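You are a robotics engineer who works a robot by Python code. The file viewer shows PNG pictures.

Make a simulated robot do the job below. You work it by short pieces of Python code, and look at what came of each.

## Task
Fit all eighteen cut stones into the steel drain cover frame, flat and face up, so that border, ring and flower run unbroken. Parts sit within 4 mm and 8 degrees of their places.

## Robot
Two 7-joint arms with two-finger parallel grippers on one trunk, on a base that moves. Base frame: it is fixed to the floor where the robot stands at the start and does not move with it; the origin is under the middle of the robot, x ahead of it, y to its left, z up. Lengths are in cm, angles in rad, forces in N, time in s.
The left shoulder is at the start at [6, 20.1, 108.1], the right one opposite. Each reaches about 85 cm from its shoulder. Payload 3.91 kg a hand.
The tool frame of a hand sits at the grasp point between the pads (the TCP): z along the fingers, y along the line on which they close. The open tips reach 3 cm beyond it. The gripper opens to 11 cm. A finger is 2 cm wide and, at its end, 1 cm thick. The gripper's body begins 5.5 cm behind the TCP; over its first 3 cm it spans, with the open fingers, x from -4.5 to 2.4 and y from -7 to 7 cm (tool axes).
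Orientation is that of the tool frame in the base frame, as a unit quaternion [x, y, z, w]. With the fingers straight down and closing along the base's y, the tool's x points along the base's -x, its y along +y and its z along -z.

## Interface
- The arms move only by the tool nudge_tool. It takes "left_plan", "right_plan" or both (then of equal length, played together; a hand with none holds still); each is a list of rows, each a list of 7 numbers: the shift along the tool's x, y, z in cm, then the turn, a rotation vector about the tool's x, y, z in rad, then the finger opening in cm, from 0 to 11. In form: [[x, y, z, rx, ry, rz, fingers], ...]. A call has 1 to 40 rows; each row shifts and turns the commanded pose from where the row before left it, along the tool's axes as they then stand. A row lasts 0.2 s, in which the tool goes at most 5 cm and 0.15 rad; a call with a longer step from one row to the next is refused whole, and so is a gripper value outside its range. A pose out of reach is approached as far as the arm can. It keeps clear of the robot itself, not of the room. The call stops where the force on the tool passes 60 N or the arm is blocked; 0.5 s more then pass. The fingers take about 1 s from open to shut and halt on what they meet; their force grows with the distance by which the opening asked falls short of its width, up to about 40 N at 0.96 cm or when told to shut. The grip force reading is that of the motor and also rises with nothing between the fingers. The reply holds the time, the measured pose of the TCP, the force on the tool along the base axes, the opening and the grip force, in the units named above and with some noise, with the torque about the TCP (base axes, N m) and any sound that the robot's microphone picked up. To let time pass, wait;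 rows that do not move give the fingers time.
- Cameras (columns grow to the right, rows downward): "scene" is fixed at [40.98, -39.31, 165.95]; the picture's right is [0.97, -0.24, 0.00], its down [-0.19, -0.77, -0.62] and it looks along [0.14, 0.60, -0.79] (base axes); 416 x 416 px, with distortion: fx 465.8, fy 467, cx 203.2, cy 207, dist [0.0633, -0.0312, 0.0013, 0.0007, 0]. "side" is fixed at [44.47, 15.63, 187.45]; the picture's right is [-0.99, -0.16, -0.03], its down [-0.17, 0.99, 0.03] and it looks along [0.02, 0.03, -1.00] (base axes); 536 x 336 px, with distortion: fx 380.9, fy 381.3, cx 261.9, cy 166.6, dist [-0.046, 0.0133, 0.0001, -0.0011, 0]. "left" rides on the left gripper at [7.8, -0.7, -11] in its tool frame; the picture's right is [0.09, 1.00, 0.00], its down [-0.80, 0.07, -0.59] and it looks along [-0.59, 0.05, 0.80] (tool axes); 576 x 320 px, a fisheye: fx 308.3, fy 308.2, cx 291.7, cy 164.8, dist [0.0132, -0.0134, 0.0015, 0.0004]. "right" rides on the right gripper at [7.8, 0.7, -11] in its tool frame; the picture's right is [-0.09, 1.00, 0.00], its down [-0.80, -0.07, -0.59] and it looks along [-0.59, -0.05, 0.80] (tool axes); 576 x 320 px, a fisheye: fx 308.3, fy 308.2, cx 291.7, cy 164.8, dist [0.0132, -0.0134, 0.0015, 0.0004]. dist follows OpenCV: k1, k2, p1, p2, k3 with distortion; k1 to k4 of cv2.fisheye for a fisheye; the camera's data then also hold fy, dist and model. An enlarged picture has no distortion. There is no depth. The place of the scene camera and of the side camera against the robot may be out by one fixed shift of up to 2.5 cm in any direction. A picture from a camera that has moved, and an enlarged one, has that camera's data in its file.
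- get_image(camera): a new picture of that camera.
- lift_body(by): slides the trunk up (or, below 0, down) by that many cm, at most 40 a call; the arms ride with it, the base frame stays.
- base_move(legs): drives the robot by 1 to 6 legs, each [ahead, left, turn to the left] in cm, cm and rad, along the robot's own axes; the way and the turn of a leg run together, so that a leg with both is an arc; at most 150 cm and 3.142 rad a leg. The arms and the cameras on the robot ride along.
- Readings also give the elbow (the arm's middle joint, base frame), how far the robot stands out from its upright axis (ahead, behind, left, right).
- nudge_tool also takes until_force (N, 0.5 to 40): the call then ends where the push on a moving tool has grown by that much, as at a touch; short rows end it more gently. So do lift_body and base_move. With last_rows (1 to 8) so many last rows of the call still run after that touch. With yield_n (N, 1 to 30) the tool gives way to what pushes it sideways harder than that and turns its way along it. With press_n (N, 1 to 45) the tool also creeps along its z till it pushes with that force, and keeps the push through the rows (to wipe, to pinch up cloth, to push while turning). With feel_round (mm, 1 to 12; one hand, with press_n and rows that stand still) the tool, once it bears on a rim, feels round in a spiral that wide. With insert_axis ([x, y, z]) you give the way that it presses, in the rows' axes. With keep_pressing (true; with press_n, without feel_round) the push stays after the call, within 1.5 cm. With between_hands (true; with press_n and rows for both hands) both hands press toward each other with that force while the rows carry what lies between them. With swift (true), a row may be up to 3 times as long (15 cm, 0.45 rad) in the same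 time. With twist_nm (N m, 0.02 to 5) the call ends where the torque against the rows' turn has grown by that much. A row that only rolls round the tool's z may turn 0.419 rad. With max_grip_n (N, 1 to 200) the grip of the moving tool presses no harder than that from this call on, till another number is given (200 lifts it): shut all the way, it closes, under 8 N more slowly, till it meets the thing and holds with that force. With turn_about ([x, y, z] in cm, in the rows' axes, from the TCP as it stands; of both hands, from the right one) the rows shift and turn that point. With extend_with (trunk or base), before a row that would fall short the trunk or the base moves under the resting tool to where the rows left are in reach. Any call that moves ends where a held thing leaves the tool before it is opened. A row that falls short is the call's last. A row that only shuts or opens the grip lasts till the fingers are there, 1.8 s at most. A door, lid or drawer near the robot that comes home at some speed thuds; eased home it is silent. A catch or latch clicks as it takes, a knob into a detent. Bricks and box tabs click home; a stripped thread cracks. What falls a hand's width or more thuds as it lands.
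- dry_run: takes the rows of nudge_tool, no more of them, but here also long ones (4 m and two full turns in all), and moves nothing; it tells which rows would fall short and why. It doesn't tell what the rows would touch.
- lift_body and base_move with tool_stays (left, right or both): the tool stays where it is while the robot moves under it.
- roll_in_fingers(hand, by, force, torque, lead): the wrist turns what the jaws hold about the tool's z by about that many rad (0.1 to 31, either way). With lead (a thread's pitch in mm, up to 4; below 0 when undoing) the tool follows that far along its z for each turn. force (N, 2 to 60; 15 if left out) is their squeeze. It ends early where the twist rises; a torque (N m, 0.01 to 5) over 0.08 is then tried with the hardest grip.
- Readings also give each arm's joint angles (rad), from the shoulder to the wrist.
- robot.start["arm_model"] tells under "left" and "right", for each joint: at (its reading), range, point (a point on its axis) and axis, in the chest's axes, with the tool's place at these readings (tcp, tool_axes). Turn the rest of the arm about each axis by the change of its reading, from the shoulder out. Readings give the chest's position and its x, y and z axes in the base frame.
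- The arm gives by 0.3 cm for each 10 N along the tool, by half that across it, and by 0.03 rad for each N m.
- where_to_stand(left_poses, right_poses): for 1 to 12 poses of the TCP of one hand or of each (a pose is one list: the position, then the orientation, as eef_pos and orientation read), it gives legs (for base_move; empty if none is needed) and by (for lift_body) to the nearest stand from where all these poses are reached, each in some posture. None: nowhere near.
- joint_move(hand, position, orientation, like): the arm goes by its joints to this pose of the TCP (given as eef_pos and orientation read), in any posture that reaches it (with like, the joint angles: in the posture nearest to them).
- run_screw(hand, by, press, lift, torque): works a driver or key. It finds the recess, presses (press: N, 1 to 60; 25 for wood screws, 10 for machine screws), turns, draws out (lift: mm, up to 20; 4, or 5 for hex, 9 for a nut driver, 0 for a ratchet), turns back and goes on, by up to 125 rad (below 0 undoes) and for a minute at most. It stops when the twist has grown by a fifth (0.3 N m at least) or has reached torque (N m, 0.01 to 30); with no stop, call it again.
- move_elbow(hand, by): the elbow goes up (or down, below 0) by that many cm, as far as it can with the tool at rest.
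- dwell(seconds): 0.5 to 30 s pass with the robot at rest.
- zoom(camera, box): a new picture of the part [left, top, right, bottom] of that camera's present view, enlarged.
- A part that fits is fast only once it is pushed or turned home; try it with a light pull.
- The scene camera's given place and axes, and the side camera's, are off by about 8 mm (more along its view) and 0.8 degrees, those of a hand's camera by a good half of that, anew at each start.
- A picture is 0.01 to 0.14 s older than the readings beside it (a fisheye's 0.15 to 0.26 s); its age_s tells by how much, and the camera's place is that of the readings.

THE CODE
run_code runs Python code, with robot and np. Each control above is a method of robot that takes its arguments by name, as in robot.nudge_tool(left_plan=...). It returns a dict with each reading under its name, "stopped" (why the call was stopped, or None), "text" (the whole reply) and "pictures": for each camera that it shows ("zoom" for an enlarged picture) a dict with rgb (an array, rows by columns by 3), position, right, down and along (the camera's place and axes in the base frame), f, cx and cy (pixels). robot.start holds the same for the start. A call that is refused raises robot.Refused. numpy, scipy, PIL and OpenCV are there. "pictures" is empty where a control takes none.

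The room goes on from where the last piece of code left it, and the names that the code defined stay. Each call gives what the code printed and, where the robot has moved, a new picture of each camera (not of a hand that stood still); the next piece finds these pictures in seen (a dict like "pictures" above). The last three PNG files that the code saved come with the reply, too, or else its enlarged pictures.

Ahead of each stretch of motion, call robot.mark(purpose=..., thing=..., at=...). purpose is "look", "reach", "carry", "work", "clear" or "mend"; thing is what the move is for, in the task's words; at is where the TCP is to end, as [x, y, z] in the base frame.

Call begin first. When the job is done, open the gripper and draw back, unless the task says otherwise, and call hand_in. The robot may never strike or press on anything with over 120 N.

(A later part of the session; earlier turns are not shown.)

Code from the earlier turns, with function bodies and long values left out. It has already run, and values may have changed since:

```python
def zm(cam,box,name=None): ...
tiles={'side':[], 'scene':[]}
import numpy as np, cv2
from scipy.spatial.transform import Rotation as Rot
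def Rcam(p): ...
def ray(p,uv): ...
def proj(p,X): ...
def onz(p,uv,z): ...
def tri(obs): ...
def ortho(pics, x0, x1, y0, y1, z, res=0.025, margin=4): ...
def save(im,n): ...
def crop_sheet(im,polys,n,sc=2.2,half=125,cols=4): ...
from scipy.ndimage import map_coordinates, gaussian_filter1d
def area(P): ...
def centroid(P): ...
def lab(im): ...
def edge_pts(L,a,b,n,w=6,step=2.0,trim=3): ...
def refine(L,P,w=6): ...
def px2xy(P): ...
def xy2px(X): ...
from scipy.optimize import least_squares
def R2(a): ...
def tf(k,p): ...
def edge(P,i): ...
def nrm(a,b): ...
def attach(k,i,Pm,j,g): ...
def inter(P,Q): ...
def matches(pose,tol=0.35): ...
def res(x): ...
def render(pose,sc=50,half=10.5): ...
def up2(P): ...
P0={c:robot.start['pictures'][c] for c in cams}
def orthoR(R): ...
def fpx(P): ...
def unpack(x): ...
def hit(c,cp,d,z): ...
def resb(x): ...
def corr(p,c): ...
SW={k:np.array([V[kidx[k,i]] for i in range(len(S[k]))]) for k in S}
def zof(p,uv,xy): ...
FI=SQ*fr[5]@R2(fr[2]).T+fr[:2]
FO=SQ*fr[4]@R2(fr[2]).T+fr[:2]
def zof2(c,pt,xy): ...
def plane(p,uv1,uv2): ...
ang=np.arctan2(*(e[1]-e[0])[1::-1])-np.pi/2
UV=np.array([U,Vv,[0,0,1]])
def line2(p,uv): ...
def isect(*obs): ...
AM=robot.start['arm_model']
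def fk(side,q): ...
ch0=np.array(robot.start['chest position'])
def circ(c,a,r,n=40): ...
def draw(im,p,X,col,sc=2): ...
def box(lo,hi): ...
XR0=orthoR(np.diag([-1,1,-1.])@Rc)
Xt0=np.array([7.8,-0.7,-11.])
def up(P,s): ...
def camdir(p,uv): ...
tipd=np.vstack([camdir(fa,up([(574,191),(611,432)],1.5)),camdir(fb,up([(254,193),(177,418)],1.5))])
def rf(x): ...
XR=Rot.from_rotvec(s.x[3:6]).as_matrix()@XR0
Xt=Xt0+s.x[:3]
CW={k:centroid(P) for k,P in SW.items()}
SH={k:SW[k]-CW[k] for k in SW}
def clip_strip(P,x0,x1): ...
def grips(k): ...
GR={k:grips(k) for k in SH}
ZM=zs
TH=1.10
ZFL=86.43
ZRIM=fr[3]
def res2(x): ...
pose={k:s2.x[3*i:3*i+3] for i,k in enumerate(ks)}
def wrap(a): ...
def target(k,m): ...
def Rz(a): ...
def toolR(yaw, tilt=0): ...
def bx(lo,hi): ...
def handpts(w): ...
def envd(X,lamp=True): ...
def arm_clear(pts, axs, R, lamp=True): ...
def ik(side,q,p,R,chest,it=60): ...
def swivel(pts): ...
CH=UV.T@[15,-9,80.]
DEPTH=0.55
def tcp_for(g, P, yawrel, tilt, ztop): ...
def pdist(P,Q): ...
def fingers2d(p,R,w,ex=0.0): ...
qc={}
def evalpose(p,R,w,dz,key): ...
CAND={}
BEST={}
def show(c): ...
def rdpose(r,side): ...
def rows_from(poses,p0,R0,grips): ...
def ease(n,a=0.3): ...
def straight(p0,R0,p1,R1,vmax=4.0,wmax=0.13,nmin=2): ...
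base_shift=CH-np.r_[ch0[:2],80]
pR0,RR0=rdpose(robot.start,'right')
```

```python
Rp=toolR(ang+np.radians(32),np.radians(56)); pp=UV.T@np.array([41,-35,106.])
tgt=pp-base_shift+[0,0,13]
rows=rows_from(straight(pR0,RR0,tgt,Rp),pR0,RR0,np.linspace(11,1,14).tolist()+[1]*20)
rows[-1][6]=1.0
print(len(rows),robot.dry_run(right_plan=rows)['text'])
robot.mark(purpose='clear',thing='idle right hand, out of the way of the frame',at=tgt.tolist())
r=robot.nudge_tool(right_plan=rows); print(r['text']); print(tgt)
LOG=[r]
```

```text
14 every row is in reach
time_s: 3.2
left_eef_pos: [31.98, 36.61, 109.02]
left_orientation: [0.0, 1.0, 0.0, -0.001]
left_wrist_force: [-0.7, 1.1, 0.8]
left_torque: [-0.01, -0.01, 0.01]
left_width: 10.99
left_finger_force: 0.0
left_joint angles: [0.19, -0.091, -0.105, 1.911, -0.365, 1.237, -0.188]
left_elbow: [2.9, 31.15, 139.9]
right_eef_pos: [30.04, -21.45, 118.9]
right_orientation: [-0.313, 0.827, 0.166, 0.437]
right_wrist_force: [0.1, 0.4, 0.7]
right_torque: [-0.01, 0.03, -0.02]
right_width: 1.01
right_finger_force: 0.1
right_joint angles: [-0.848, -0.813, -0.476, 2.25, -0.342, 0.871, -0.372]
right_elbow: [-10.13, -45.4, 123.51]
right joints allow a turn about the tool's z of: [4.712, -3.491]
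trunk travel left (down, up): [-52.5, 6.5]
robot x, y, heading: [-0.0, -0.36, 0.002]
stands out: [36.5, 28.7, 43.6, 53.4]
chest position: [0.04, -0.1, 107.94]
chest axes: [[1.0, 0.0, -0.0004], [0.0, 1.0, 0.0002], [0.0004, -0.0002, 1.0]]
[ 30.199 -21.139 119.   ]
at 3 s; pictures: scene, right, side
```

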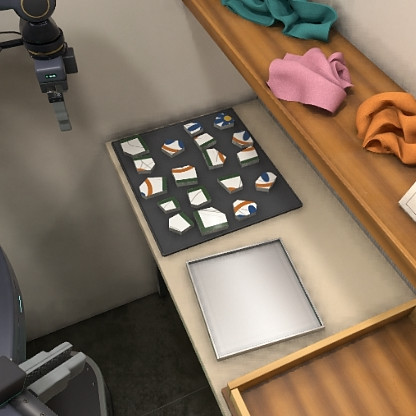

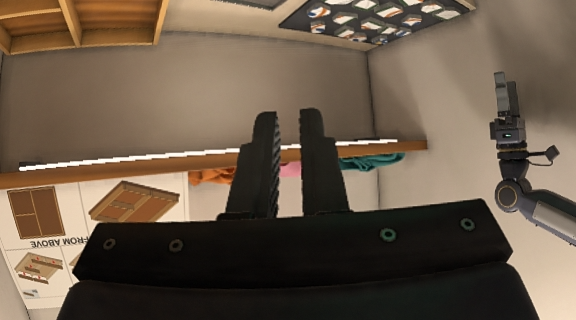

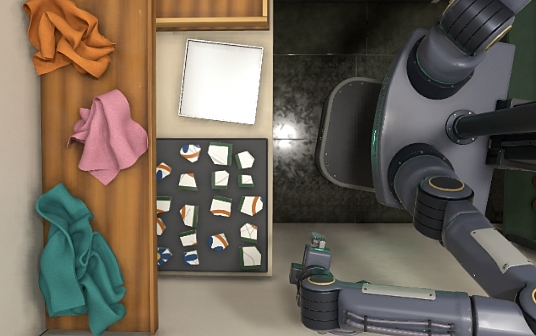

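```python
za=zm('right',[0,120,110,230],'la'); zb=zm('right',[340,105,440,205],'lb'); zc=zm('right',[0,150,200,320],'lc')
save(np.hstack([za['rgb'],zb['rgb']]),'a.png'); save(zc['rgb'][::-1,::-1],'b.png')
print(za['position'],UV@za['position'])
```

```text
[ 19.61 -29.79 118.86] [ 14.279 -32.682 118.86 ]
at 3 s; pictures: lc.png, a.png, b.png
```

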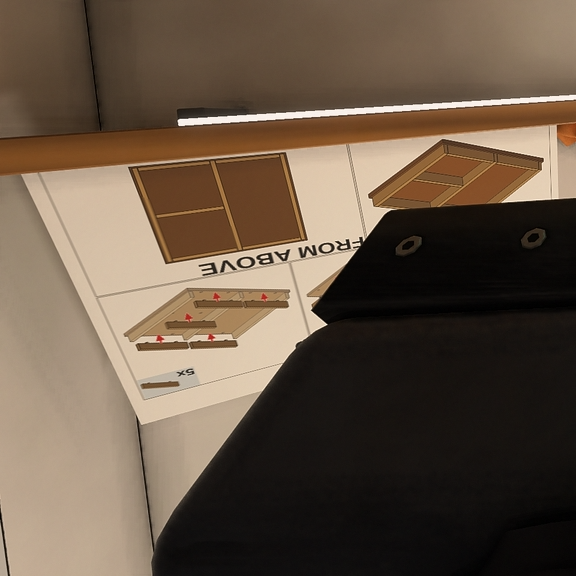

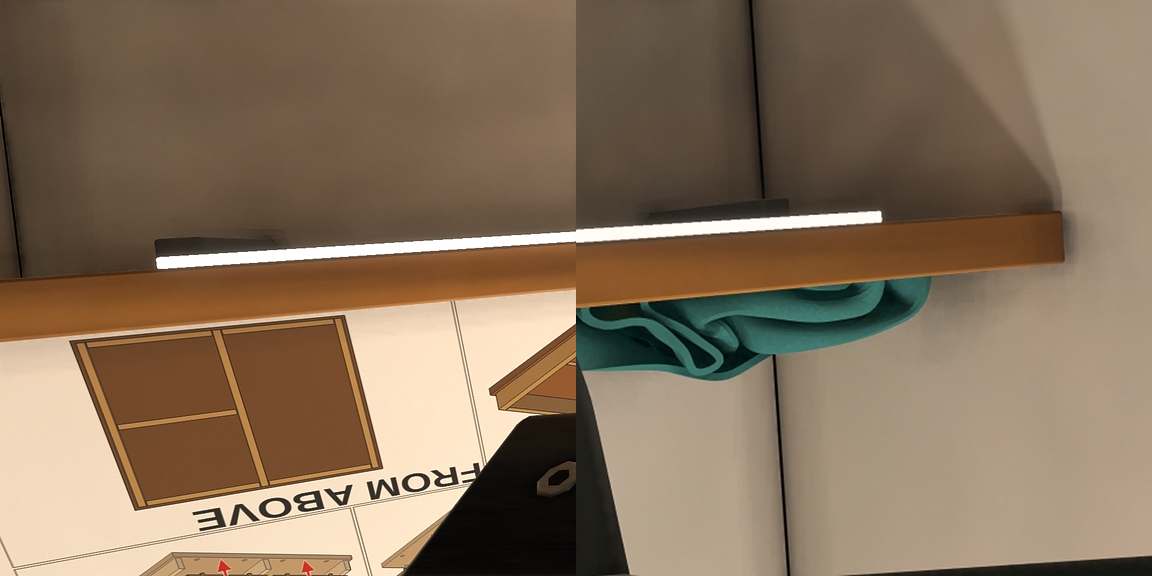

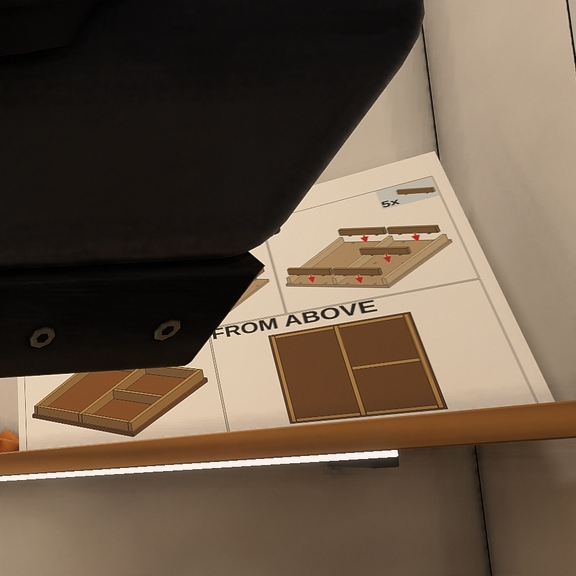

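```python
robot.mark(purpose='reach',thing='cut stones on the mat',at=[48.1,30.3,109.0])
r=robot.base_move(legs=[[16.1,-6.3,0]]); print(r['text']); LOG.append(r)
```

```text
time_s: 5.0
left_eef_pos: [48.12, 30.74, 109.0]
left_orientation: [-0.003, 1.0, 0.001, -0.002]
left_wrist_force: [0.1, -0.3, -0.4]
left_torque: [0.01, 0.03, 0.0]
left_width: 10.99
left_finger_force: 0.1
left_joint angles: [0.19, -0.089, -0.105, 1.911, -0.365, 1.237, -0.188]
left_elbow: [19.18, 24.9, 139.82]
right_eef_pos: [46.75, -27.23, 119.04]
right_orientation: [-0.315, 0.827, 0.168, 0.435]
right_wrist_force: [0.1, 0.4, 1.0]
right_torque: [-0.01, 0.0, 0.0]
right_width: 1.01
right_finger_force: 0.1
right_joint angles: [-0.848, -0.812, -0.475, 2.25, -0.342, 0.871, -0.37]
right_elbow: [6.32, -51.61, 123.5]
trunk travel left (down, up): [-52.4, 6.6]
robot x, y, heading: [16.49, -6.01, 0.006]
stands out: [36.5, 28.7, 43.6, 53.4]
chest position: [16.56, -6.16, 107.96]
chest axes: [[1.0, 0.0073, -0.0007], [-0.0073, 1.0, 0.0003], [0.0007, -0.0002, 1.0]]
at 5 s; pictures: scene, right, left, side
```

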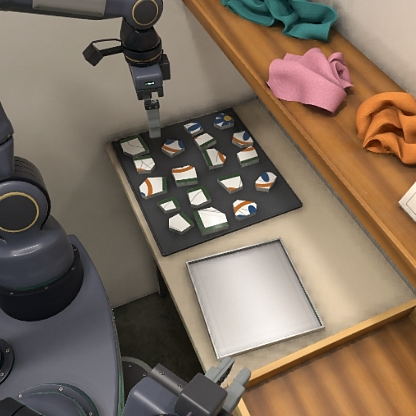

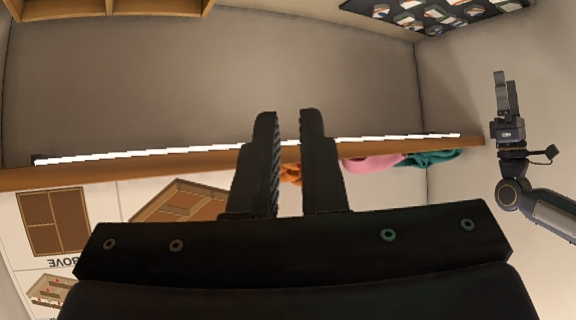

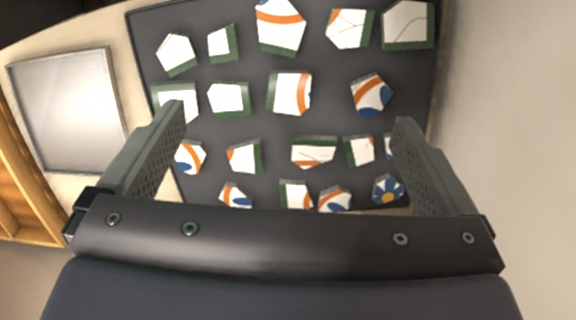

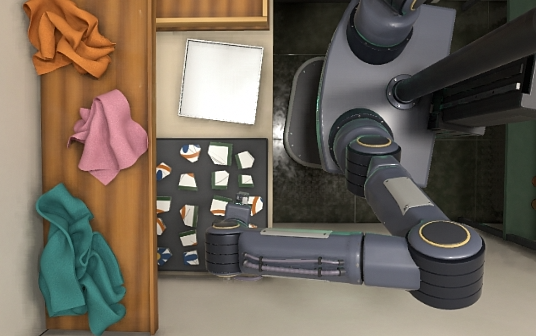

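```python
vis_src=r'''
PAT=dict(b=8.72,r1=5.49,r2=6.45,rc=0.97,pc=2.9,pa=2.15,pb=0.87,p0=np.radians(-3.3))
COL={'w':np.array([90,0,4.]),'g':np.array([35,-18,14.]),'b':np.array([32,3,-28.]),'o':np.array([56,28,48.]),'y':np.array([66,5,58.])}
def patclass(X):
    r=np.linalg.norm(X,axis=1); c=np.full(len(X),'w')
    c[np.abs(X).max(1)>PAT['b']]='g'; c[(r>PAT['r1'])&(r<PAT['r2'])]='o'
    for i in range(7):
        Y=X@R2(PAT['p0']+i*2*np.pi/7); c[((Y[:,0]-PAT['pc'])/PAT['pa'])**2+(Y[:,1]/PAT['pb'])**2<1]='b'
    c[r<1.2]='b'; c[r<PAT['rc']]='y'; return c
def patedges(st=0.12):
    P=[];N=[];T=[]
    s=np.arange(-PAT['b']+.15,PAT['b']-.15,st)
    for i in range(4):
        R=R2(i*np.pi/2); P.append(np.c_[0*s+PAT['b'],s]@R.T); N.append(np.tile(R[:,0],(len(s),1))); T+=['b']*len(s)
    for nm in ('r1','r2','rc'):
        t=np.arange(0,2*np.pi,st/PAT[nm]); n=np.c_[np.cos(t),np.sin(t)]; P.append(n*PAT[nm]); N.append(n); T+=[nm]*len(t)
    t=np.arange(-2.1,2.1,st/1.6)
    for i in range(7):
        R=R2(PAT['p0']+i*2*np.pi/7); n=np.c_[np.cos(t)/PAT['pa'],np.sin(t)/PAT['pb']]; n/=np.linalg.norm(n,axis=1)[:,None]
        P.append(np.c_[PAT['pc']+PAT['pa']*np.cos(t),PAT['pb']*np.sin(t)]@R.T); N.append(n@R.T); T+=['p']*len(t)
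    return np.vstack(P),np.vstack(N),np.array(T)
def inside(P,X):
    s=-np.sign(area(P)); return -np.max([(X-P[i])@(s*nrm(*edge(P,i))) for i in range(len(P))],0)
def build_feats(st=0.12):
    F={}; PP,NN,TT=patedges(st)
    for k in SH:
        R=R2(pose[k][2]); t=pose[k][:2]; P=[];N=[];D=[];T=[]
        for i in range(len(SH[k])):
            a,b=edge(SH[k],i); l=np.linalg.norm(b-a); n=nrm(a,b)
            for s in np.arange(0.12,l-0.12,st):
                x=a+(b-a)*s/l; tt=(b-a)/l
                c=patclass(np.array([x-n*.03,x-n*.16,x-n*.05+tt*.08,x-n*.05-tt*.08])@R.T+t)
                if len(set(c))>1: continue
                d=np.array([-1.,0,0]) if c[0]=='w' else np.r_[0,-COL[c[0]][1:]]/np.linalg.norm(COL[c[0]][1:])*1.8
                P.append(x);N.append(n);D.append(d);T.append('e%d'%i)
        X=(PP-t)@R; m=inside(SH[k],X)>0.17
        ca=patclass(PP[m]-NN[m]*.12); cb=patclass(PP[m]+NN[m]*.12)
        for x,n,a,b,ty in zip(X[m],NN[m]@R,ca,cb,TT[m]):
            if a==b: continue
            d=COL[b]-COL[a]; P.append(x);N.append(n);D.append(d/np.linalg.norm(d));T.append(ty)
        F[k]=dict(P=np.c_[np.array(P),np.zeros(len(P))],N=np.c_[np.array(N),np.zeros(len(P))],D=np.array(D),T=np.array(T))
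    return F
def T3(P,z): 
    T=np.eye(4); T[:3,:3]=Rz(P[2]); T[:3,3]=[P[0],P[1],z]; return T
def mk(R,t): T=np.eye(4); T[:3,:3]=R; T[:3,3]=t; return T
def inv(T): return mk(T[:3,:3].T,-T[:3,:3].T@T[:3,3])
def app(T,X): return X@T[:3,:3].T+T[:3,3]
def dT(x): return mk(Rot.from_rotvec(x[3:6]).as_matrix(),x[:3])
def lg(T): return np.r_[T[:3,3],Rot.from_matrix(T[:3,:3]).as_rotvec()]
def xya(T): return np.array([T[0,3],T[1,3],np.arctan2(T[1,0],T[0,0])])
def camT(p): return mk(orthoR(Rcam(p)),p['position'])
def prep(tl): return [dict(f=p['f'],c=np.array([p['cx'],p['cy']]),L=cv2.cvtColor(cv2.GaussianBlur(p['rgb'].astype(np.float32)/255,(0,0),0.7),cv2.COLOR_RGB2Lab),rgb=p['rgb']) for p in tl]
def seg_hits(o,X,planes):
    # convex solid {x: n.x<=d}; does the segment o->X enter it?
    n,d=planes; a=n@o-d; b=X@n.T-d; den=a-b
    with np.errstate(divide='ignore',invalid='ignore'): t=a/den
    t0=np.where(den>0,t,-np.inf).max(1); t1=np.where(den<0,t,np.inf).min(1)
    return (np.maximum(t0,0)<np.minimum(t1,1))
def boxplanes(T,lo,hi):
    n=np.vstack([np.eye(3),-np.eye(3)])@T[:3,:3].T; return n,np.r_[hi,-np.array(lo)]+n@T[:3,3]
def prism(T,P,m=0.1,h=1.1):
    n=np.array([np.r_[nrm(*edge(P,i)),0] for i in range(len(P))]); d=(n[:,:2]*P).sum(1)+m
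    n=np.vstack([n,[0,0,1],[0,0,-1]])@T[:3,:3].T; return n,np.r_[d,m,h+m]+n@T[:3,3]
def hand_occ(Tt,w,m=0.12):
    O=[boxplanes(Tt,[-4.5,-5.5,-13],[2.55,5.5,-5.3])]
    for lo,hi in [([-1-m,w/2-m,0.8],[1+m,w/2+1+m,3+m]),([-1.1-m,w/2-m,-4],[1.1+m,w/2+1.6+m,1.2]),([-1.5,w/2-.3,-7],[1.5,w/2+1.9,-3.8])]:
        O.append(boxplanes(Tt,lo,hi)); O.append(boxplanes(Tt,[lo[0],-hi[1],lo[2]],[hi[0],-lo[1],hi[2]]))
    return O
def profiles(tl,Tc,T,F,w,occ=(),step=0.01,sig=0.02):
    X=app(T,F['P']); N=F['N']@T[:3,:3].T; ok=np.ones(len(X),bool)
    for o in occ: ok&=~seg_hits(Tc[:3,3],X,o)
    ds=np.arange(-w-3*sig,w+3*sig+1e-9,step); C=app(inv(Tc),X[:,None]+ds[None,:,None]*N[:,None]); ok&=(C[...,2]>1).all(1)
    xy=C[...,:2]/C[...,2:]; G=np.zeros(C.shape[:2]); got=np.zeros(len(X),bool)
    for p in sorted(tl,key=lambda p:-p['f']):
        uv=xy*p['f']+p['c']; h,wd=p['L'].shape[:2]
        m=ok&~got&((uv>3)&(uv<[wd-4,h-4])).all((1,2))
        if m.any():
            V=cv2.remap(p['L'],uv[m,:,0].astype(np.float32),uv[m,:,1].astype(np.float32),cv2.INTER_LINEAR)
            g=gaussian_filter1d(V,sig/step,axis=1,order=1)*(sig/step)*2.5
            g=(g*F['D'][m][:,None]).sum(2)
            G[m]=np.abs(g) if F.get('abs') else g; got|=m
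    k=int(round(3*sig/step)); return got,ds[k:-k],G[:,k:-k],X,N
def measure(tl,Tc,T,F,w,occ=(),thr=5,**kw):
    got,ds,G,X,N=profiles(tl,Tc,T,F,w,occ,**kw); i=G.argmax(1); r=np.arange(len(G))
    m=got&(i>0)&(i<len(ds)-1)&(G[r,i]>thr); r,i=r[m],i[m]
    a,b,c=G[r,i-1],G[r,i],G[r,i+1]; d=ds[i]+(ds[1]-ds[0])*0.5*(a-c)/np.minimum(a-2*b+c,-1e-9)
    C=app(inv(Tc),X[m]+d[:,None]*N[m])
    return dict(idx=r,ray=C/C[:,2:],wt=np.sqrt(np.minimum(b,20)/20),P=F['P'][m],N=F['N'][m],d=d,nvis=got.sum())
def resid(m,Tco):
    # Tco: camera in object frame
    o=Tco[:3,3]; d=m['ray']@Tco[:3,:3].T; X=o+d*((m['P'][:,2]-o[2])/d[:,2])[:,None]
    return ((X-m['P'])*m['N']).sum(1)
def coarse(tl,Tc,objs,W,occ=(),angs=(0,),cen=None):
    Gs=[];Ns=[];Xs=[]
    for T,F in objs:
        got,ds,G,X,N=profiles(tl,Tc,T,F,W*1.5+0.1,occ,step=0.02,sig=0.04); Gs.append(np.clip(G[got],0,20)); Ns.append(N[got,:2]); Xs.append(X[got,:2])
    G=np.vstack(Gs);N=np.vstack(Ns);X=np.vstack(Xs)
    if len(G)==0: return np.zeros(3),0
    if len(G)>900: j=np.linspace(0,len(G)-1,900).astype(int); G,N,X=G[j],N[j],X[j]
    g=np.arange(-W,W+1e-6,0.03); S_=np.stack(np.meshgrid(g,g),-1).reshape(-1,2); best=(-1,None); X=X-(X.mean(0) if cen is None else cen)
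    for a in angs:
        d=N@S_.T+(a*(X[:,0]*N[:,1]-X[:,1]*N[:,0]))[:,None]; i=np.clip(np.round((d-ds[0])/0.02).astype(int),0,len(ds)-1)
        sc=np.take_along_axis(G,i,1).mean(0); j=sc.argmax()
        if sc[j]>best[0]: best=(sc[j],np.r_[S_[j],a])
    return best[1],best[0]
def overlay(tl,Tc,items,name,sc=1.0,cols=3):
    outs=[]
    for p in tl:
        im=cv2.resize(p['rgb'],None,fx=sc,fy=sc,interpolation=cv2.INTER_CUBIC)
        for X,col in items:
            C=app(inv(Tc),X)
            if (C[:,2]<1).any(): continue
            uv=(C[:,:2]/C[:,2:]*p['f']+p['c']+.5)*sc-.5
            if np.abs(uv).max()<2e4: cv2.polylines(im,[np.round(uv*8).astype(np.int32)],True,col,1,cv2.LINE_AA,3)
        outs.append(im)
    while len(outs)>cols and len(outs)%cols: outs.append(np.zeros_like(outs[0]))
    save(np.vstack([np.hstack(outs[i:i+cols]) for i in range(0,len(outs),cols)]),name)
def outline(k,T,z=0): return app(T,np.c_[SH[k],np.full(len(SH[k]),z)])
'''
open('vis.py','w').write(vis_src); exec(vis_src)
FE=build_feats(); TS={k:T3(np.r_[CW[k],0],ZM) for k in SH}
TC={c:camT(corr(P0[c],c)) for c in ('side','scene')}
tS=prep(tiles['side'][:8])
for it in range(4):
    acc={}
    for k in 'EFGHIJKLMNOPQR':
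        m=measure(tS,TC['side'],TS[k],FE[k],0.2 if it<2 else 0.1); R=R2(pose[k][2])
        for ty,d,p,n in zip(FE[k]['T'][m['idx']],m['d'],m['P'][:,:2]@R.T+pose[k][:2],m['N'][:,:2]@R.T): acc.setdefault(ty[0] if ty[0]=='e' else ty,[]).append(np.r_[d,p+d*n])
    for t in ('b','r1','r2'): PAT[t]+=np.median(np.array(acc[t])[:,0])
    Xp=np.array(acc['p'])[:,1:]
    def rp(x):
        return np.min([np.abs(np.hypot((Y[:,0]-x[0])/x[1],Y[:,1]/x[2])-1) for Y in [Xp@R2(x[3]+i*2*np.pi/7) for i in range(7)]],0)
    x=least_squares(rp,[PAT[a] for a in ('pc','pa','pb','p0')],loss='soft_l1',f_scale=0.02).x; PAT.update(zip(('pc','pa','pb','p0'),x)); FE=build_feats()
    print({t:(len(v),round(np.median(np.array(v)[:,0]),3),round(np.std(np.array(v)[:,0]),3)) for t,v in acc.items()})
print(PAT)
```

```text
{'e': (1807, np.float64(0.002), np.float64(0.019)), np.str_('p'): (158, np.float64(0.001), np.float64(0.065)), np.str_('b'): (483, np.float64(-0.013), np.float64(0.011)), np.str_('r2'): (199, np.float64(-0.004), np.float64(0.008)), np.str_('r1'): (155, np.float64(-0.006), np.float64(0.008))}
{'e': (1815, np.float64(0.002), np.float64(0.019)), np.str_('p'): (164, np.float64(-0.002), np.float64(0.013)), np.str_('b'): (483, np.float64(-0.001), np.float64(0.011)), np.str_('r2'): (203, np.float64(-0.0), np.float64(0.008)), np.str_('r1'): (155, np.float64(-0.0), np.float64(0.008))}
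{'e': (1781, np.float64(0.002), np.float64(0.013)), np.str_('p'): (163, np.float64(0.001), np.float64(0.012)), np.str_('b'): (483, np.float64(0.0), np.float64(0.011)), np.str_('r2'): (203, np.float64(0.0), np.float64(0.008)), np.str_('r1'): (155, np.float64(-0.0), np.float64(0.008))}
{'e': (1781, np.float64(0.002), np.float64(0.013)), np.str_('p'): (163, np.float64(0.001), np.float64(0.012)), np.str_('b'): (483, np.float64(0.0), np.float64(0.011)), np.str_('r2'): (203, np.float64(-0.0), np.float64(0.008)), np.str_('r1'): (155, np.float64(-0.0), np.float64(0.008))}
{'b': np.float64(8.706247832659711), 'r1': np.float64(5.483367302464786), 'r2': np.float64(6.446252446332456), 'rc': 0.97, 'pc': np.float64(3.0520582925046553), 'pa': np.float64(2.037046321360881), 'pb': np.float64(0.8784939066370049), 'p0': np.float64(-0.07666153303156112)}
at 5 s; pictures: none, as the robot has not moved
```

```python
X0=mk(XR0,Xt0); XH=mk(XR,Xt)
WB=np.eye(4)   # model world -> robot base correction
def grab(cam,boxes): return [robot.zoom(camera=cam,box=list(b))['pictures']['zoom'] for b in boxes]
def locate(tl,Tc,objs,occ_fn,W=0.6,sp=0.2,sr=0.006,verbose=True,ws=(0.2,0.1,0.07),angs=(-0.01,0,0.01)):
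    Tp=Tc.copy()
    if W>0:
        cen=np.mean([T[:2,3] for T,F in objs],0)
        s,sc=coarse(tl,Tc,objs,W,occ_fn(Tc),angs=angs,cen=cen)
        A=mk(np.eye(3),np.r_[cen+s[:2],0])@mk(Rz(s[2]),[0,0,0])@mk(np.eye(3),np.r_[-cen,0]); Tc=inv(A)@Tc
    for w in ws:
        occ=occ_fn(Tc); ms=[(inv(T),measure(tl,Tc,T,F,w,occ),F.get('sg',0.015)) for T,F in objs]; ms=[m for m in ms if len(m[1]['d'])]
        def f(x):
            T=Tc@dT(x); e=lg(inv(Tp)@T)
            r=np.concatenate([resid(m,Ti@T)*m['wt']/sg for Ti,m,sg in ms]); r=np.sign(r)*np.sqrt(2*np.log1p(r*r/2))
            return np.r_[r*0.4,e[:3]/sp,e[3:]/sr]
        o=least_squares(f,np.zeros(6),x_scale=[1,1,1,.05,.05,.05]); Tc=Tc@dT(o.x)
    r=np.concatenate([resid(m,Ti@Tc) for Ti,m,sg in ms]); cov=np.linalg.inv(o.jac.T@o.jac)
    if verbose: print('locate n=%d/%d mad=%.3f'%(len(r),sum(m['nvis'] for _,m,_ in ms),np.median(np.abs(r))),'coarse',s if W>0 else '','sd',np.sqrt(np.diag(cov))[:3])
    return Tc,cov,ms
raw=grab('left',[(140,0,300,160),(280,0,440,160),(170,90,300,220),(290,90,420,220),(0,35,150,185)]); tl=prep(raw)
Tread=camT(raw[0])@inv(X0); occf=lambda Tc:hand_occ(Tc@inv(XH),11)
Tc,cov,ms=locate(tl,Tread@XH,[(TS[k],FE[k]) for k in TS],occf,W=1.0,sp=0.5,sr=0.02,ws=(0.4,0.2,0.1,0.07))
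Tt=Tc@inv(XH); print(lg(Tt@inv(Tread)),Tt[:3,3],Tread[:3,3],r['left_eef_pos'])
CAL=[(Tc,Tread,rdpose(r,'left'))]
overlay(tl,Tc,[(outline(k,TS[k]),(255,0,0)) for k in TS]+[(np.c_[FI,[ZRIM]*4],(255,0,0)),(np.c_[FO,[ZRIM]*4],(0,0,255))],'a.png')
```

```text
locate n=2807/2865 mad=0.008 coarse [0.29 0.2  0.  ] sd [0.012 0.012 0.004]
[ 0.665 -0.308 -0.136  0.002 -0.011  0.004] [ 47.487  30.494 109.43 ] [ 48.171  30.808 108.978] [48.12, 30.74, 109.0]
at 5 s; pictures: a.png
```

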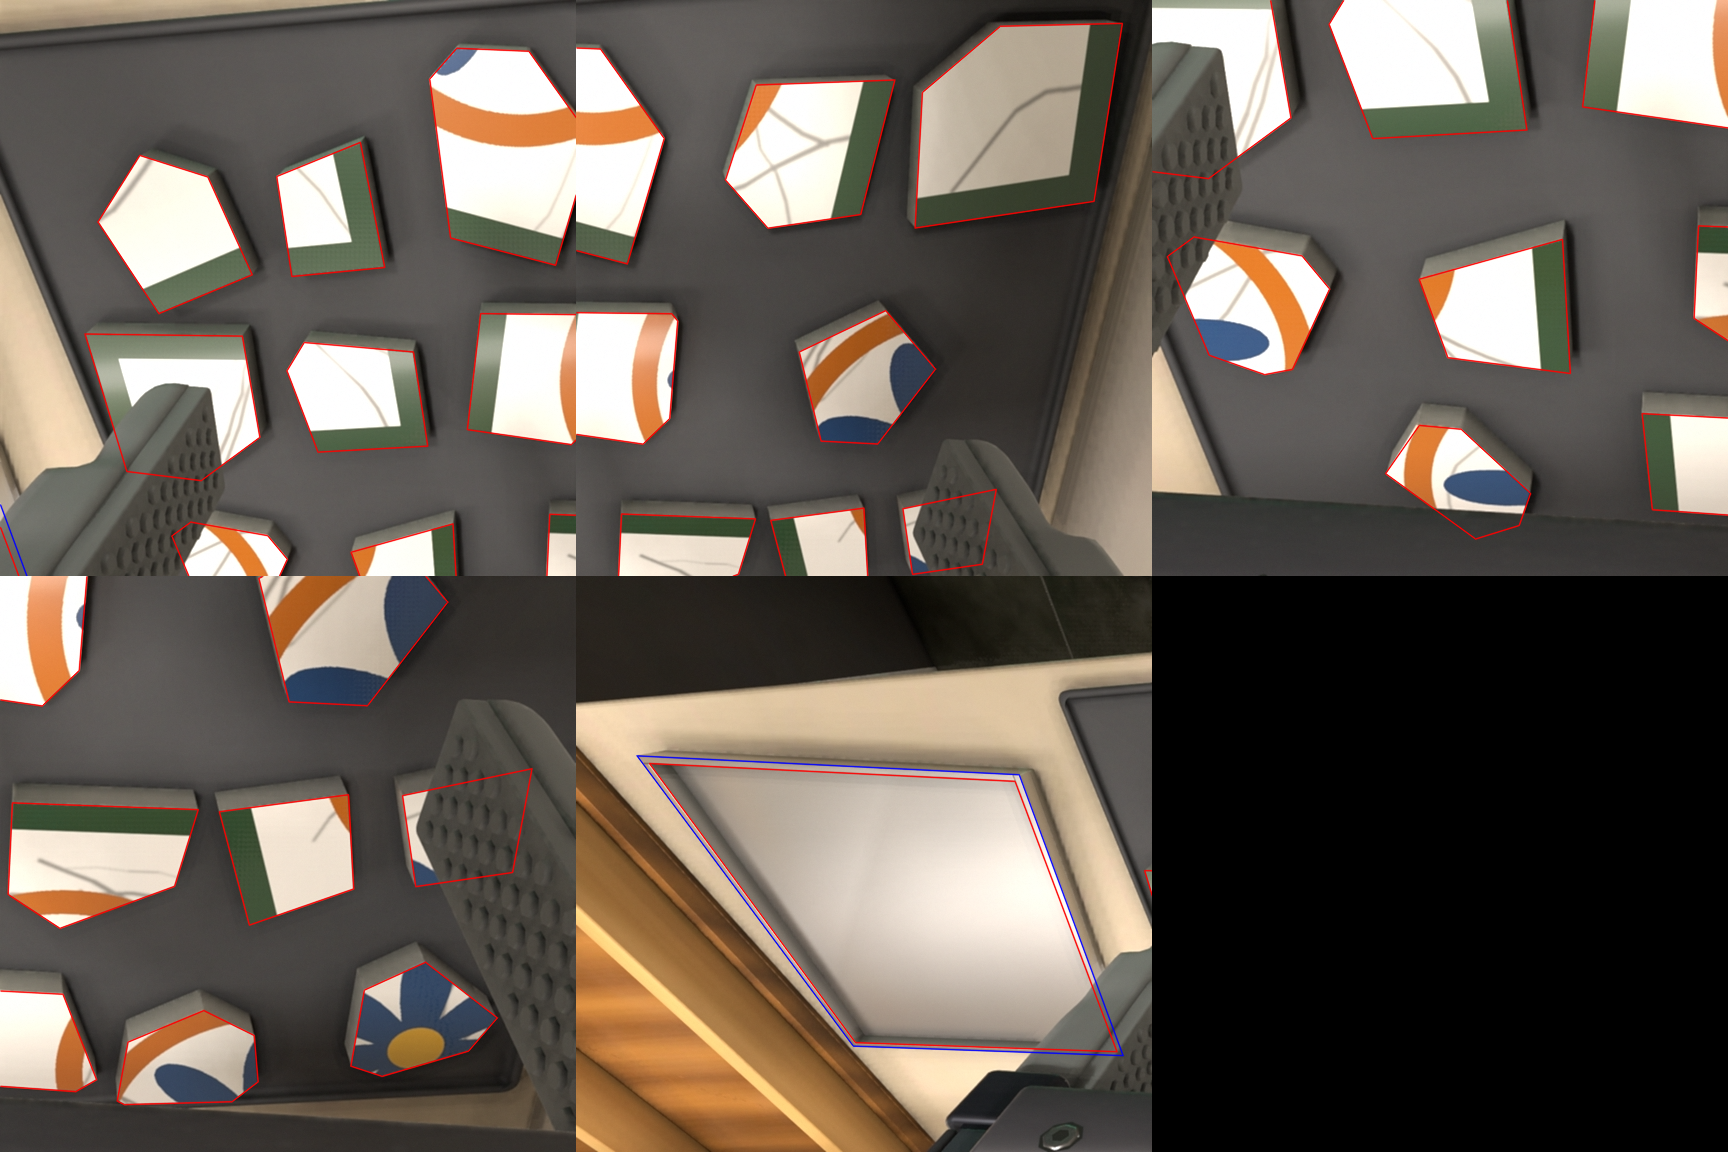

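```python
tl0=prep(tiles['left'][:3]); Tread0=camT(tiles['left'][0])@inv(X0)
Tc0,_,_=locate(tl0,camT(corr(P0['left'],'left')),[(TS[k],FE[k]) for k in 'NOPQKJL'],occf,W=0.3,sp=0.5,sr=0.02)
CAL.insert(0,(Tc0,Tread0,rdpose(robot.start,'left')))
FING=[(tipd,11.0)]
def calib(verbose=True):
    global XH,WB,SCL
    C_=np.array([60,10,87.6])
    def unp(x): return mk(Rot.from_rotvec(x[3:6]).as_matrix()@XR0,Xt0+x[:3]), mk(np.eye(3),C_+x[6:9])@mk(Rz(x[9]),np.zeros(3))@mk(np.eye(3),-C_)
    def f(x):
        X,W=unp(x); r=[x[:3]/0.3,x[3:6]/0.007,[(x[10]-0.97)/0.04,x[11]/0.006]]
        for Tc,Tr,(p,R) in CAL:
            T=Tc.copy(); T[:3,3]=C_+(T[:3,3]-C_)*(1+x[11]); T=W@T@inv(X)
            r+=[(T[:3,3]-(Tr[:3,3]+p)/2)/0.09,(Rot.from_matrix(T[:3,:3]@Tr[:3,:3].T).as_rotvec()+Rot.from_matrix(T[:3,:3]@R.T).as_rotvec())/2/0.002]
        for d,w in FING:
            Pt=np.array([[x[10],-w/2,3],[-x[10],-w/2,3],[x[10],w/2,3],[-x[10],w/2,3]]); c=app(inv(X),Pt); c/=np.linalg.norm(c,axis=1)[:,None]; r.append((c-d).ravel()/0.001)
        return np.concatenate(r)
    o=least_squares(f,np.r_[np.zeros(10),1,0],loss='soft_l1'); XH,WB=unp(o.x); SCL=o.x[11]
    if verbose: print('calib',np.round(o.x,4).tolist(),'rms %.2f'%np.sqrt(np.mean(o.fun**2)),'sd',np.sqrt(np.diag(np.linalg.inv(o.jac.T@o.jac)))[[0,1,2,6,7,8,11]])
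    return o
o=calib(); print(o.fun)
zb2=zm('right',[390,100,490,200],'lb2'); save(np.hstack([zb['rgb'],zb2['rgb']]),'a.png')
```

```text
locate n=1071/1071 mad=0.006 coarse [-0. -0.  0.] sd [0.035 0.034 0.012]
calib [-0.0911, 0.1147, 0.2691, -0.0023, -0.0143, 0.0012, 0.6752, -0.04, -0.8477, -0.0033, 0.9555, 0.014] rms 0.77 sd [0.025 0.033 0.026 0.433 0.311 0.447 0.014]
[-0.304  0.382  0.897 -0.332 -2.038  0.175 -0.364  2.338  1.788 -0.041 -0.567 -0.25   0.085 -0.425 -1.788  0.041  0.567  0.224 -0.322  0.566  0.319 -0.043
  0.109 -0.239 -0.073 -0.093 -0.123 -0.115  0.025  0.055  0.238 -0.003]
at 5 s; pictures: lb2.png, a.png
```

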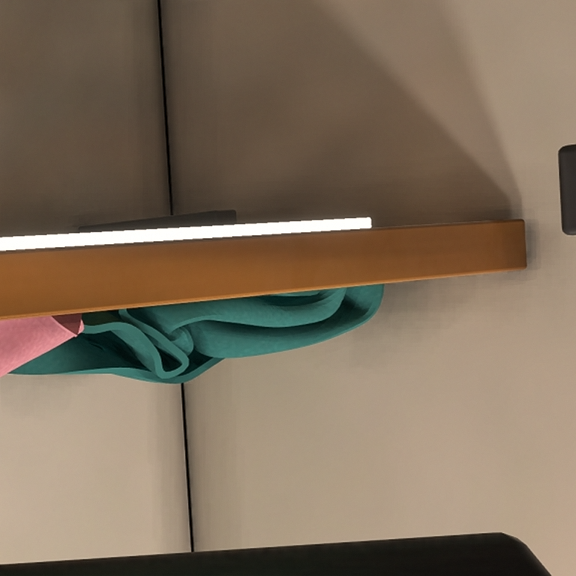

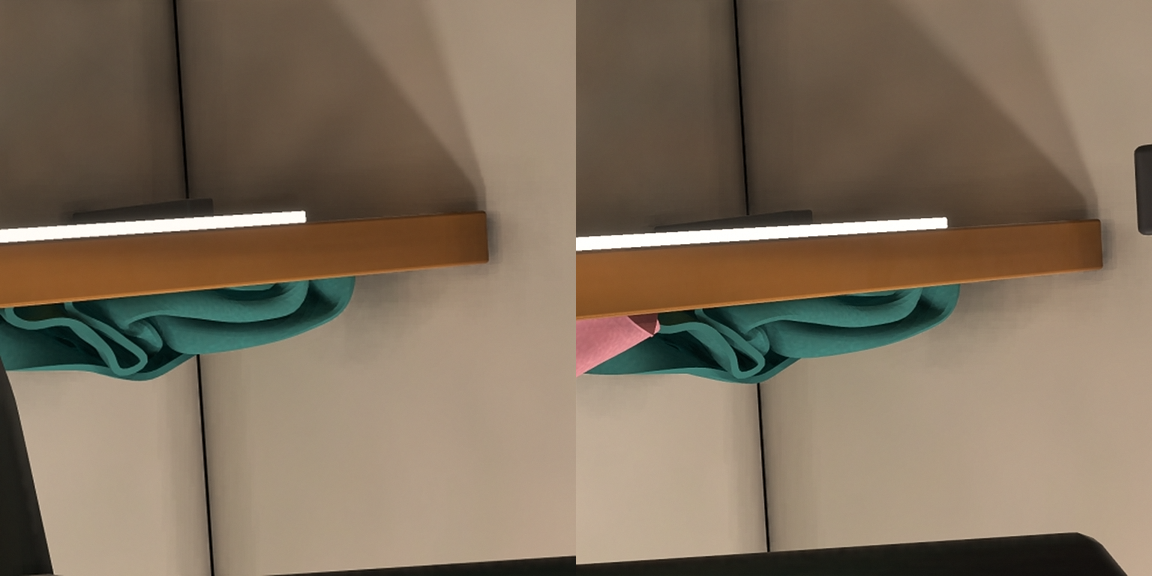

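```python
CAL=CAL[1:]; o=calib()
for nm,a,b in [('shelf end bottom',(486,212),(524,220)),('lamp end bottom',(305,211),(371,218)),('bracket front',(212,199),(235,210.5)),('bracket back',(74,213),(79,226))]:
    X,e=tri([(zb,a),(zb2,b)]); print(nm,UV@X,e[0])
```

```text
calib [-0.0886, 0.109, 0.2709, -0.0027, -0.0145, 0.0012, 0.5312, 0.2198, -0.442, -0.0044, 0.9555, -0.0] rms 0.48 sd [0.032 0.041 0.028 0.162 0.153 0.216 0.006]
shelf end bottom [ 68.425  42.27  117.587] 0.14488724977583953
lamp end bottom [ 70.027  30.346 116.934] 0.1185902792428415
bracket front [ 80.398  34.507 115.559] 0.14695549157729748
bracket back [ 90.338  32.708 115.489] 0.1704085118582658
at 5 s; pictures: none, as the robot has not moved
```

```python
def dbox(Q,lo,hi):
    d=np.maximum(np.array(lo)-Q,Q-np.array(hi)); return np.linalg.norm(np.maximum(d,0),axis=1)+np.minimum(d.max(1),0)
def envd(X,lamp=True):
    Q=np.atleast_2d(X)@UV.T
    shelf=np.min([dbox(Q,[66.7,-70,117.5],[90,41,121]),dbox(Q,[68,-60,116.8],[71,30,118]),dbox(Q,[78,30,115.4],[90,35,118])],0)
    return 40.6-Q[:,1],shelf,dbox(Q,[45.5,-68,80],[88,-25,91.3])
CH=np.array([16.56-0.5,-6.16-0.2,80.4]); qc={}
def search(ms_):
    for k in GR:
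        CAND[k]=[]
        for g in GR[k]:
            if g['q']<0.4: continue
            for fl in (0,1):
                yr=wrap(g['phi']-np.pi/2+fl*np.pi)
                for tl_ in np.radians([0,5,-5,9,-9,13,-13]):
                    p,R=tcp_for(g,np.r_[CW[k],0],yr,tl_,ZM); a=evalpose(p,R,g['w']+1,1.0,k)
                    if a['wall']<1.5 or a['shelf']<1.3 or abs(a['q'][6])>2.6 or a['e']>0.05 or a['q'][5]>1.93: continue
                    blk=[l for l in SW if l!=k and min(pdist(F,SW[l]) for F in fingers2d(p,R,g['w']+0.8,0.1))<0.2]
                    CAND[k].append(dict(g=g,yr=yr,tl=tl_,a=a,blk=blk))
    for m in ms_:
        tot=0; BEST[m]={}
        for k in GR:
            L=[]
            for c in CAND[k]:
                p,R=tcp_for(c['g'],target(k,m),c['yr'],c['tl'],ZFL+TH); b=evalpose(p,R,c['g']['w']+1,1.5,(k,m))
                if b['shelf']<1.3 or b['dr']<1.5 or abs(b['q'][6])>2.6 or b['e']>0.05 or b['q'][5]>1.93: continue
                a=c['a']; cost=2*(1-c['g']['q'])+4*abs(c['tl'])+0.15*(abs(a['yaw'])+abs(b['yaw']))+0.15*abs(b['yaw']-a['yaw'])+0.1*len(c['blk'])+0.6*max(0,2.2-a['shelf'])+0.6*max(0,2.2-b['shelf'])+0.6*max(0,2.2-a['wall'])
                L.append(dict(c,b=b,cost=cost))
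            L.sort(key=lambda c:c['cost']); BEST[m][k]=L; tot+=L[0]['cost'] if L else 10
        print('m',m,'total %.1f'%tot)
search(range(4))
for m in (1,2):
    print('m',m)
    for k in GR:
        for c in BEST[m][k][:(3 if k in 'ABCDEN' else 1)]: print(' ',k,np.round(target(k,m)[:2],1),show(c))
```

```text
m 0 total 34.3
m 1 total 23.8
m 2 total 23.1
m 3 total 23.9
m 1
  A [61.2 -1.6] e5v q0.94 w4.8 tilt  5 yaw   56>-148 q7 0.4>-1.9 wall1.5 sh 1.8>3.4 dr10.0 blk 
  A [61.2 -1.6] e5v q0.94 w4.8 tilt 13 yaw   56>-148 q7 0.5>-2.0 wall2.4 sh 2.0>2.6 dr10.4 blk 
  A [61.2 -1.6] e5v q0.94 w4.8 tilt  9 yaw   56>-148 q7 0.4>-2.0 wall1.9 sh 1.6>3.0 dr10.2 blk 
  B [57.2  1.9] e1v q0.88 w4.5 tilt  0 yaw   98>   0 q7 1.3>0.7 wall8.4 sh 1.3>6.9 dr13.2 blk 
  B [57.2  1.9] e1v q0.88 w4.5 tilt  5 yaw   98>   0 q7 1.3>0.7 wall9.7 sh 1.6>8.6 dr13.4 blk 
  B [57.2  1.9] e4v q0.86 w4.6 tilt  5 yaw  126>  28 q7 1.8>1.2 wall9.1 sh 1.7>8.4 dr12.5 blk 
  C [58.7 -9.1] e4v q0.67 w4.5 tilt  0 yaw   24>  18 q7 0.1>1.2 wall14.0 sh 1.4>6.3 dr4.9 blk B
  C [58.7 -9.1] e1e q0.90 w4.6 tilt -5 yaw   90>  84 q7 1.3>2.3 wall12.5 sh 1.4>7.0 dr6.5 blk 
  C [58.7 -9.1] e3e q0.90 w4.6 tilt -5 yaw   92>  86 q7 1.3>2.3 wall12.5 sh 1.4>7.1 dr6.5 blk 
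  D [57.8 -5.4] e5e q0.67 w3.4 tilt -5 yaw   41>  13 q7 0.6>1.0 wall18.4 sh 1.4>6.0 dr7.3 blk 
  D [57.8 -5.4] e2e q0.67 w3.4 tilt -5 yaw   46>  18 q7 0.7>1.1 wall18.2 sh 1.4>6.0 dr7.5 blk 
  D [57.8 -5.4] e1v q0.89 w5.6 tilt -9 yaw  -62> -90 q7 -1.1>-0.7 wall20.2 sh 1.4>8.4 dr7.4 blk 
  E [57.1 -1.9] e0e q0.77 w3.7 tilt  9 yaw  106>  96 q7 1.3>2.5 wall2.3 sh 2.3>8.1 dr8.2 blk 
  E [57.1 -1.9] e2e q0.77 w3.7 tilt  9 yaw  110>  99 q7 1.4>2.5 wall2.2 sh 2.3>7.8 dr8.2 blk 
  E [57.1 -1.9] e0e q0.77 w3.7 tilt  5 yaw  106>  96 q7 1.3>2.5 wall1.6 sh 2.4>7.9 dr9.1 blk 
  F [63.1 -9.2] e3e q0.63 w3.8 tilt  0 yaw   17>  -3 q7 -0.1>0.7 wall5.2 sh 1.9>4.0 dr4.8 blk G
  G [60.2  6.3] e3v q0.78 w4.8 tilt  0 yaw   93>   3 q7 1.4>0.6 wall12.7 sh 1.9>5.1 dr16.2 blk 
  H [67.9 -4.1] e3v q0.68 w4.5 tilt  0 yaw    5> -87 q7 0.1>-0.9 wall14.8 sh 2.0>1.6 dr9.4 blk 
  I [63.3 -5.2] e2v q0.89 w4.6 tilt  0 yaw   11>-148 q7 0.4>-1.9 wall16.3 sh 2.0>3.2 dr6.4 blk 
  J [62.3  2.5] e4v q0.97 w5.0 tilt  0 yaw  158> -16 q7 2.3>0.3 wall4.3 sh 5.6>3.3 dr12.9 blk 
  K [52.8 -2.8] e1v q0.67 w5.0 tilt  0 yaw   -3> -87 q7 -0.2>-0.6 wall13.1 sh 5.5>11.8 dr10.2 blk 
  L [67.7 -8.6] e1e q0.56 w4.9 tilt  0 yaw   16> -80 q7 0.3>-0.7 wall13.3 sh 6.0>1.7 dr6.0 blk 
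  M [66.5  5.8] e2v q0.93 w6.2 tilt  0 yaw  -85>  93 q7 -1.2>2.1 wall14.1 sh 5.9>1.5 dr13.3 blk R
  N [53.3 -8.6] e0v q0.78 w5.7 tilt  5 yaw  104> -87 q7 1.3>-0.6 wall2.5 sh 12.9>11.7 dr8.4 blk 
  N [53.3 -8.6] e0v q0.78 w5.7 tilt  0 yaw  104> -87 q7 1.2>-0.6 wall1.6 sh 12.9>11.9 dr7.7 blk 
  N [53.3 -8.6] e0v q0.78 w5.7 tilt  9 yaw  104> -87 q7 1.3>-0.6 wall3.3 sh 12.9>11.6 dr8.9 blk 
  O [52.4  1.9] e0e q0.62 w4.4 tilt  0 yaw  -76>  17 q7 -1.7>1.0 wall2.1 sh 12.8>11.5 dr13.8 blk 
  P [66.7  0.1] e1v q0.89 w5.0 tilt  0 yaw   10>  22 q7 0.0>0.9 wall12.8 sh 13.8>1.8 dr10.2 blk 
  Q [51.5  6. ] e2v q0.73 w3.9 tilt  0 yaw  -65>  17 q7 -1.1>0.9 wall12.5 sh 12.0>12.7 dr17.7 blk 
  R [55.3  5.9] e0v q0.87 w4.7 tilt  0 yaw  -63>   3 q7 -0.9>0.7 wall12.5 sh 11.8>8.8 dr16.8 blk M
m 2
  A [60.1 -0.3] e5v q0.94 w4.8 tilt  5 yaw   56> -58 q7 0.4>-0.3 wall1.5 sh 1.8>6.2 dr12.5 blk 
  A [60.1 -0.3] e5v q0.94 w4.8 tilt 13 yaw   56> -58 q7 0.5>-0.4 wall2.4 sh 2.0>7.5 dr13.6 blk 
  A [60.1 -0.3] e5v q0.94 w4.8 tilt  9 yaw   56> -58 q7 0.4>-0.4 wall1.9 sh 1.6>6.8 dr13.1 blk 
  B [56.6 -4.2] e3v q0.84 w5.0 tilt  5 yaw    1>  -6 q7 -0.4>0.7 wall8.0 sh 1.6>9.7 dr8.2 blk C
  B [56.6 -4.2] e1v q0.88 w4.5 tilt  0 yaw  -82> -90 q7 -1.9>-0.7 wall3.3 sh 1.4>8.8 dr10.0 blk 
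  B [56.6 -4.2] e4v q0.86 w4.6 tilt -5 yaw  -54> -62 q7 -1.4>-0.2 wall4.6 sh 1.7>8.0 dr9.1 blk 
  C [67.6 -2.7] e3e q0.90 w4.6 tilt  5 yaw  -88>  -4 q7 -1.8>0.5 wall7.9 sh 1.4>2.1 dr8.0 blk 
  C [67.6 -2.7] e1e q0.90 w4.6 tilt  5 yaw  -90>  -6 q7 -1.8>0.5 wall7.9 sh 1.4>2.1 dr7.9 blk 
  C [67.6 -2.7] e3e q0.90 w4.6 tilt  9 yaw  -88>  -4 q7 -1.8>0.6 wall6.9 sh 1.7>2.9 dr8.1 blk 
  D [63.9 -3.6] e1v q0.89 w5.6 tilt -9 yaw  -62>   0 q7 -1.1>0.6 wall20.2 sh 1.4>1.9 dr6.9 blk 
  D [63.9 -3.6] e1v q0.89 w5.6 tilt-13 yaw  -62>   0 q7 -1.1>0.6 wall21.2 sh 1.8>2.0 dr6.7 blk 
  D [63.9 -3.6] e1v q0.89 w5.6 tilt 13 yaw  -62>   0 q7 -1.2>0.8 wall15.0 sh 1.5>7.1 dr7.5 blk 
  E [60.4 -4.4] e0e q0.77 w3.7 tilt  9 yaw  106>-174 q7 1.3>-2.3 wall2.3 sh 2.3>3.3 dr7.3 blk 
  E [60.4 -4.4] e2e q0.77 w3.7 tilt  9 yaw  110>-171 q7 1.4>-2.3 wall2.2 sh 2.3>3.3 dr7.5 blk 
  E [60.4 -4.4] e0e q0.77 w3.7 tilt  5 yaw  106>-174 q7 1.3>-2.3 wall1.6 sh 2.4>4.0 dr7.5 blk 
  F [67.8  1.7] e3e q0.63 w3.8 tilt  0 yaw   17>  87 q7 -0.1>2.0 wall5.2 sh 1.9>1.4 dr10.8 blk G
  G [52.3 -1.2] e3v q0.78 w4.8 tilt  0 yaw  -87> -87 q7 -1.8>-0.7 wall7.6 sh 1.9>11.7 dr11.8 blk 
  H [62.7  6.4] e3v q0.68 w4.5 tilt  0 yaw    5>   3 q7 0.1>0.6 wall14.8 sh 2.0>3.6 dr16.1 blk 
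  I [63.7  1.8] e2v q0.89 w4.6 tilt  0 yaw   11> -58 q7 0.4>-0.5 wall16.3 sh 2.0>2.6 dr13.5 blk 
  J [56.   0.9] e4v q0.97 w5.0 tilt  0 yaw  -22>-106 q7 -0.8>-1.1 wall3.6 sh 5.6>8.7 dr13.3 blk 
  K [61.4 -8.6] e1v q0.67 w5.0 tilt  0 yaw   -3>   3 q7 -0.2>0.8 wall13.1 sh 5.5>4.2 dr4.9 blk 
  L [67.1  6.2] e1e q0.56 w4.9 tilt  0 yaw   16>  10 q7 0.3>0.6 wall13.3 sh 6.0>1.4 dr15.7 blk 
  M [52.7  5. ] e2v q0.93 w6.2 tilt  0 yaw   95>   3 q7 1.9>0.7 wall14.1 sh 5.9>10.6 dr16.1 blk R
  N [67.1 -8.1] e0v q0.78 w5.7 tilt  5 yaw  104>   3 q7 1.3>0.8 wall2.5 sh 12.9>3.1 dr4.7 blk 
  N [67.1 -8.1] e0v q0.78 w5.7 tilt  0 yaw  104>   3 q7 1.2>0.7 wall1.6 sh 12.9>2.2 dr4.8 blk 
  N [67.1 -8.1] e0v q0.78 w5.7 tilt  9 yaw  104>   3 q7 1.3>0.8 wall3.3 sh 12.9>4.2 dr4.6 blk 
  O [56.6 -9.1] e3e q0.62 w4.4 tilt  0 yaw   97> -79 q7 1.3>-0.5 wall7.2 sh 12.6>9.4 dr6.9 blk 
  P [58.4  5.2] e0v q0.97 w6.1 tilt  0 yaw  -99>   3 q7 -1.9>0.6 wall9.4 sh 13.5>5.8 dr15.5 blk 
  Q [ 52.6 -10. ] e2v q0.73 w3.9 tilt  0 yaw  115> -73 q7 2.0>-0.2 wall12.5 sh 12.0>13.0 dr5.8 blk 
  R [52.6 -6.1] e0v q0.87 w4.7 tilt  0 yaw  -63>  93 q7 -0.9>2.6 wall12.5 sh 11.8>12.2 dr8.7 blk M
at 5 s; pictures: none, as the robot has not moved
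```

```python
MROT=1
robot.mark(purpose='reach',thing='cut stones on the mat',at=[48.1,30.7,96.0])
r=robot.lift_body(by=-13); LOG.append(r); print(r['stopped'],r['left_eef_pos'],r['right_eef_pos'],r['chest position'])
if not r['stopped']:
    r=robot.lift_body(by=-15,tool_stays='both'); LOG.append(r)
print(r['text'])
```

```text
None [48.16, 30.75, 96.1] [46.69, -27.36, 106.05] [16.54, -6.16, 95.0]
time_s: 9.8
left_eef_pos: [48.21, 30.72, 96.03]
left_orientation: [-0.003, 1.0, 0.001, -0.002]
left_wrist_force: [0.1, 0.2, 0.7]
left_torque: [0.0, 0.01, 0.01]
left_width: 10.99
left_finger_force: 0.0
left_joint angles: [0.113, -0.131, 0.0, 1.496, -0.351, 1.726, -0.178]
left_elbow: [17.92, 24.91, 111.85]
right_eef_pos: [46.68, -27.34, 106.09]
right_orientation: [-0.316, 0.826, 0.168, 0.435]
right_wrist_force: [-0.5, 0.3, 0.7]
right_torque: [0.0, 0.03, 0.0]
right_width: 1.01
right_finger_force: 0.1
right_joint angles: [-0.869, -0.618, -0.262, 1.778, -0.248, 1.194, -0.262]
right_elbow: [10.48, -49.48, 101.15]
trunk travel left (down, up): [-24.4, 34.6]
robot x, y, heading: [16.48, -6.01, 0.006]
stands out: [36.5, 28.7, 43.6, 51.5]
chest position: [16.47, -6.13, 80.21]
chest axes: [[1.0, 0.0073, -0.0004], [-0.0073, 1.0, 0.0001], [0.0004, -0.0001, 1.0]]
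at 10 s; pictures: scene, right, left, side
```

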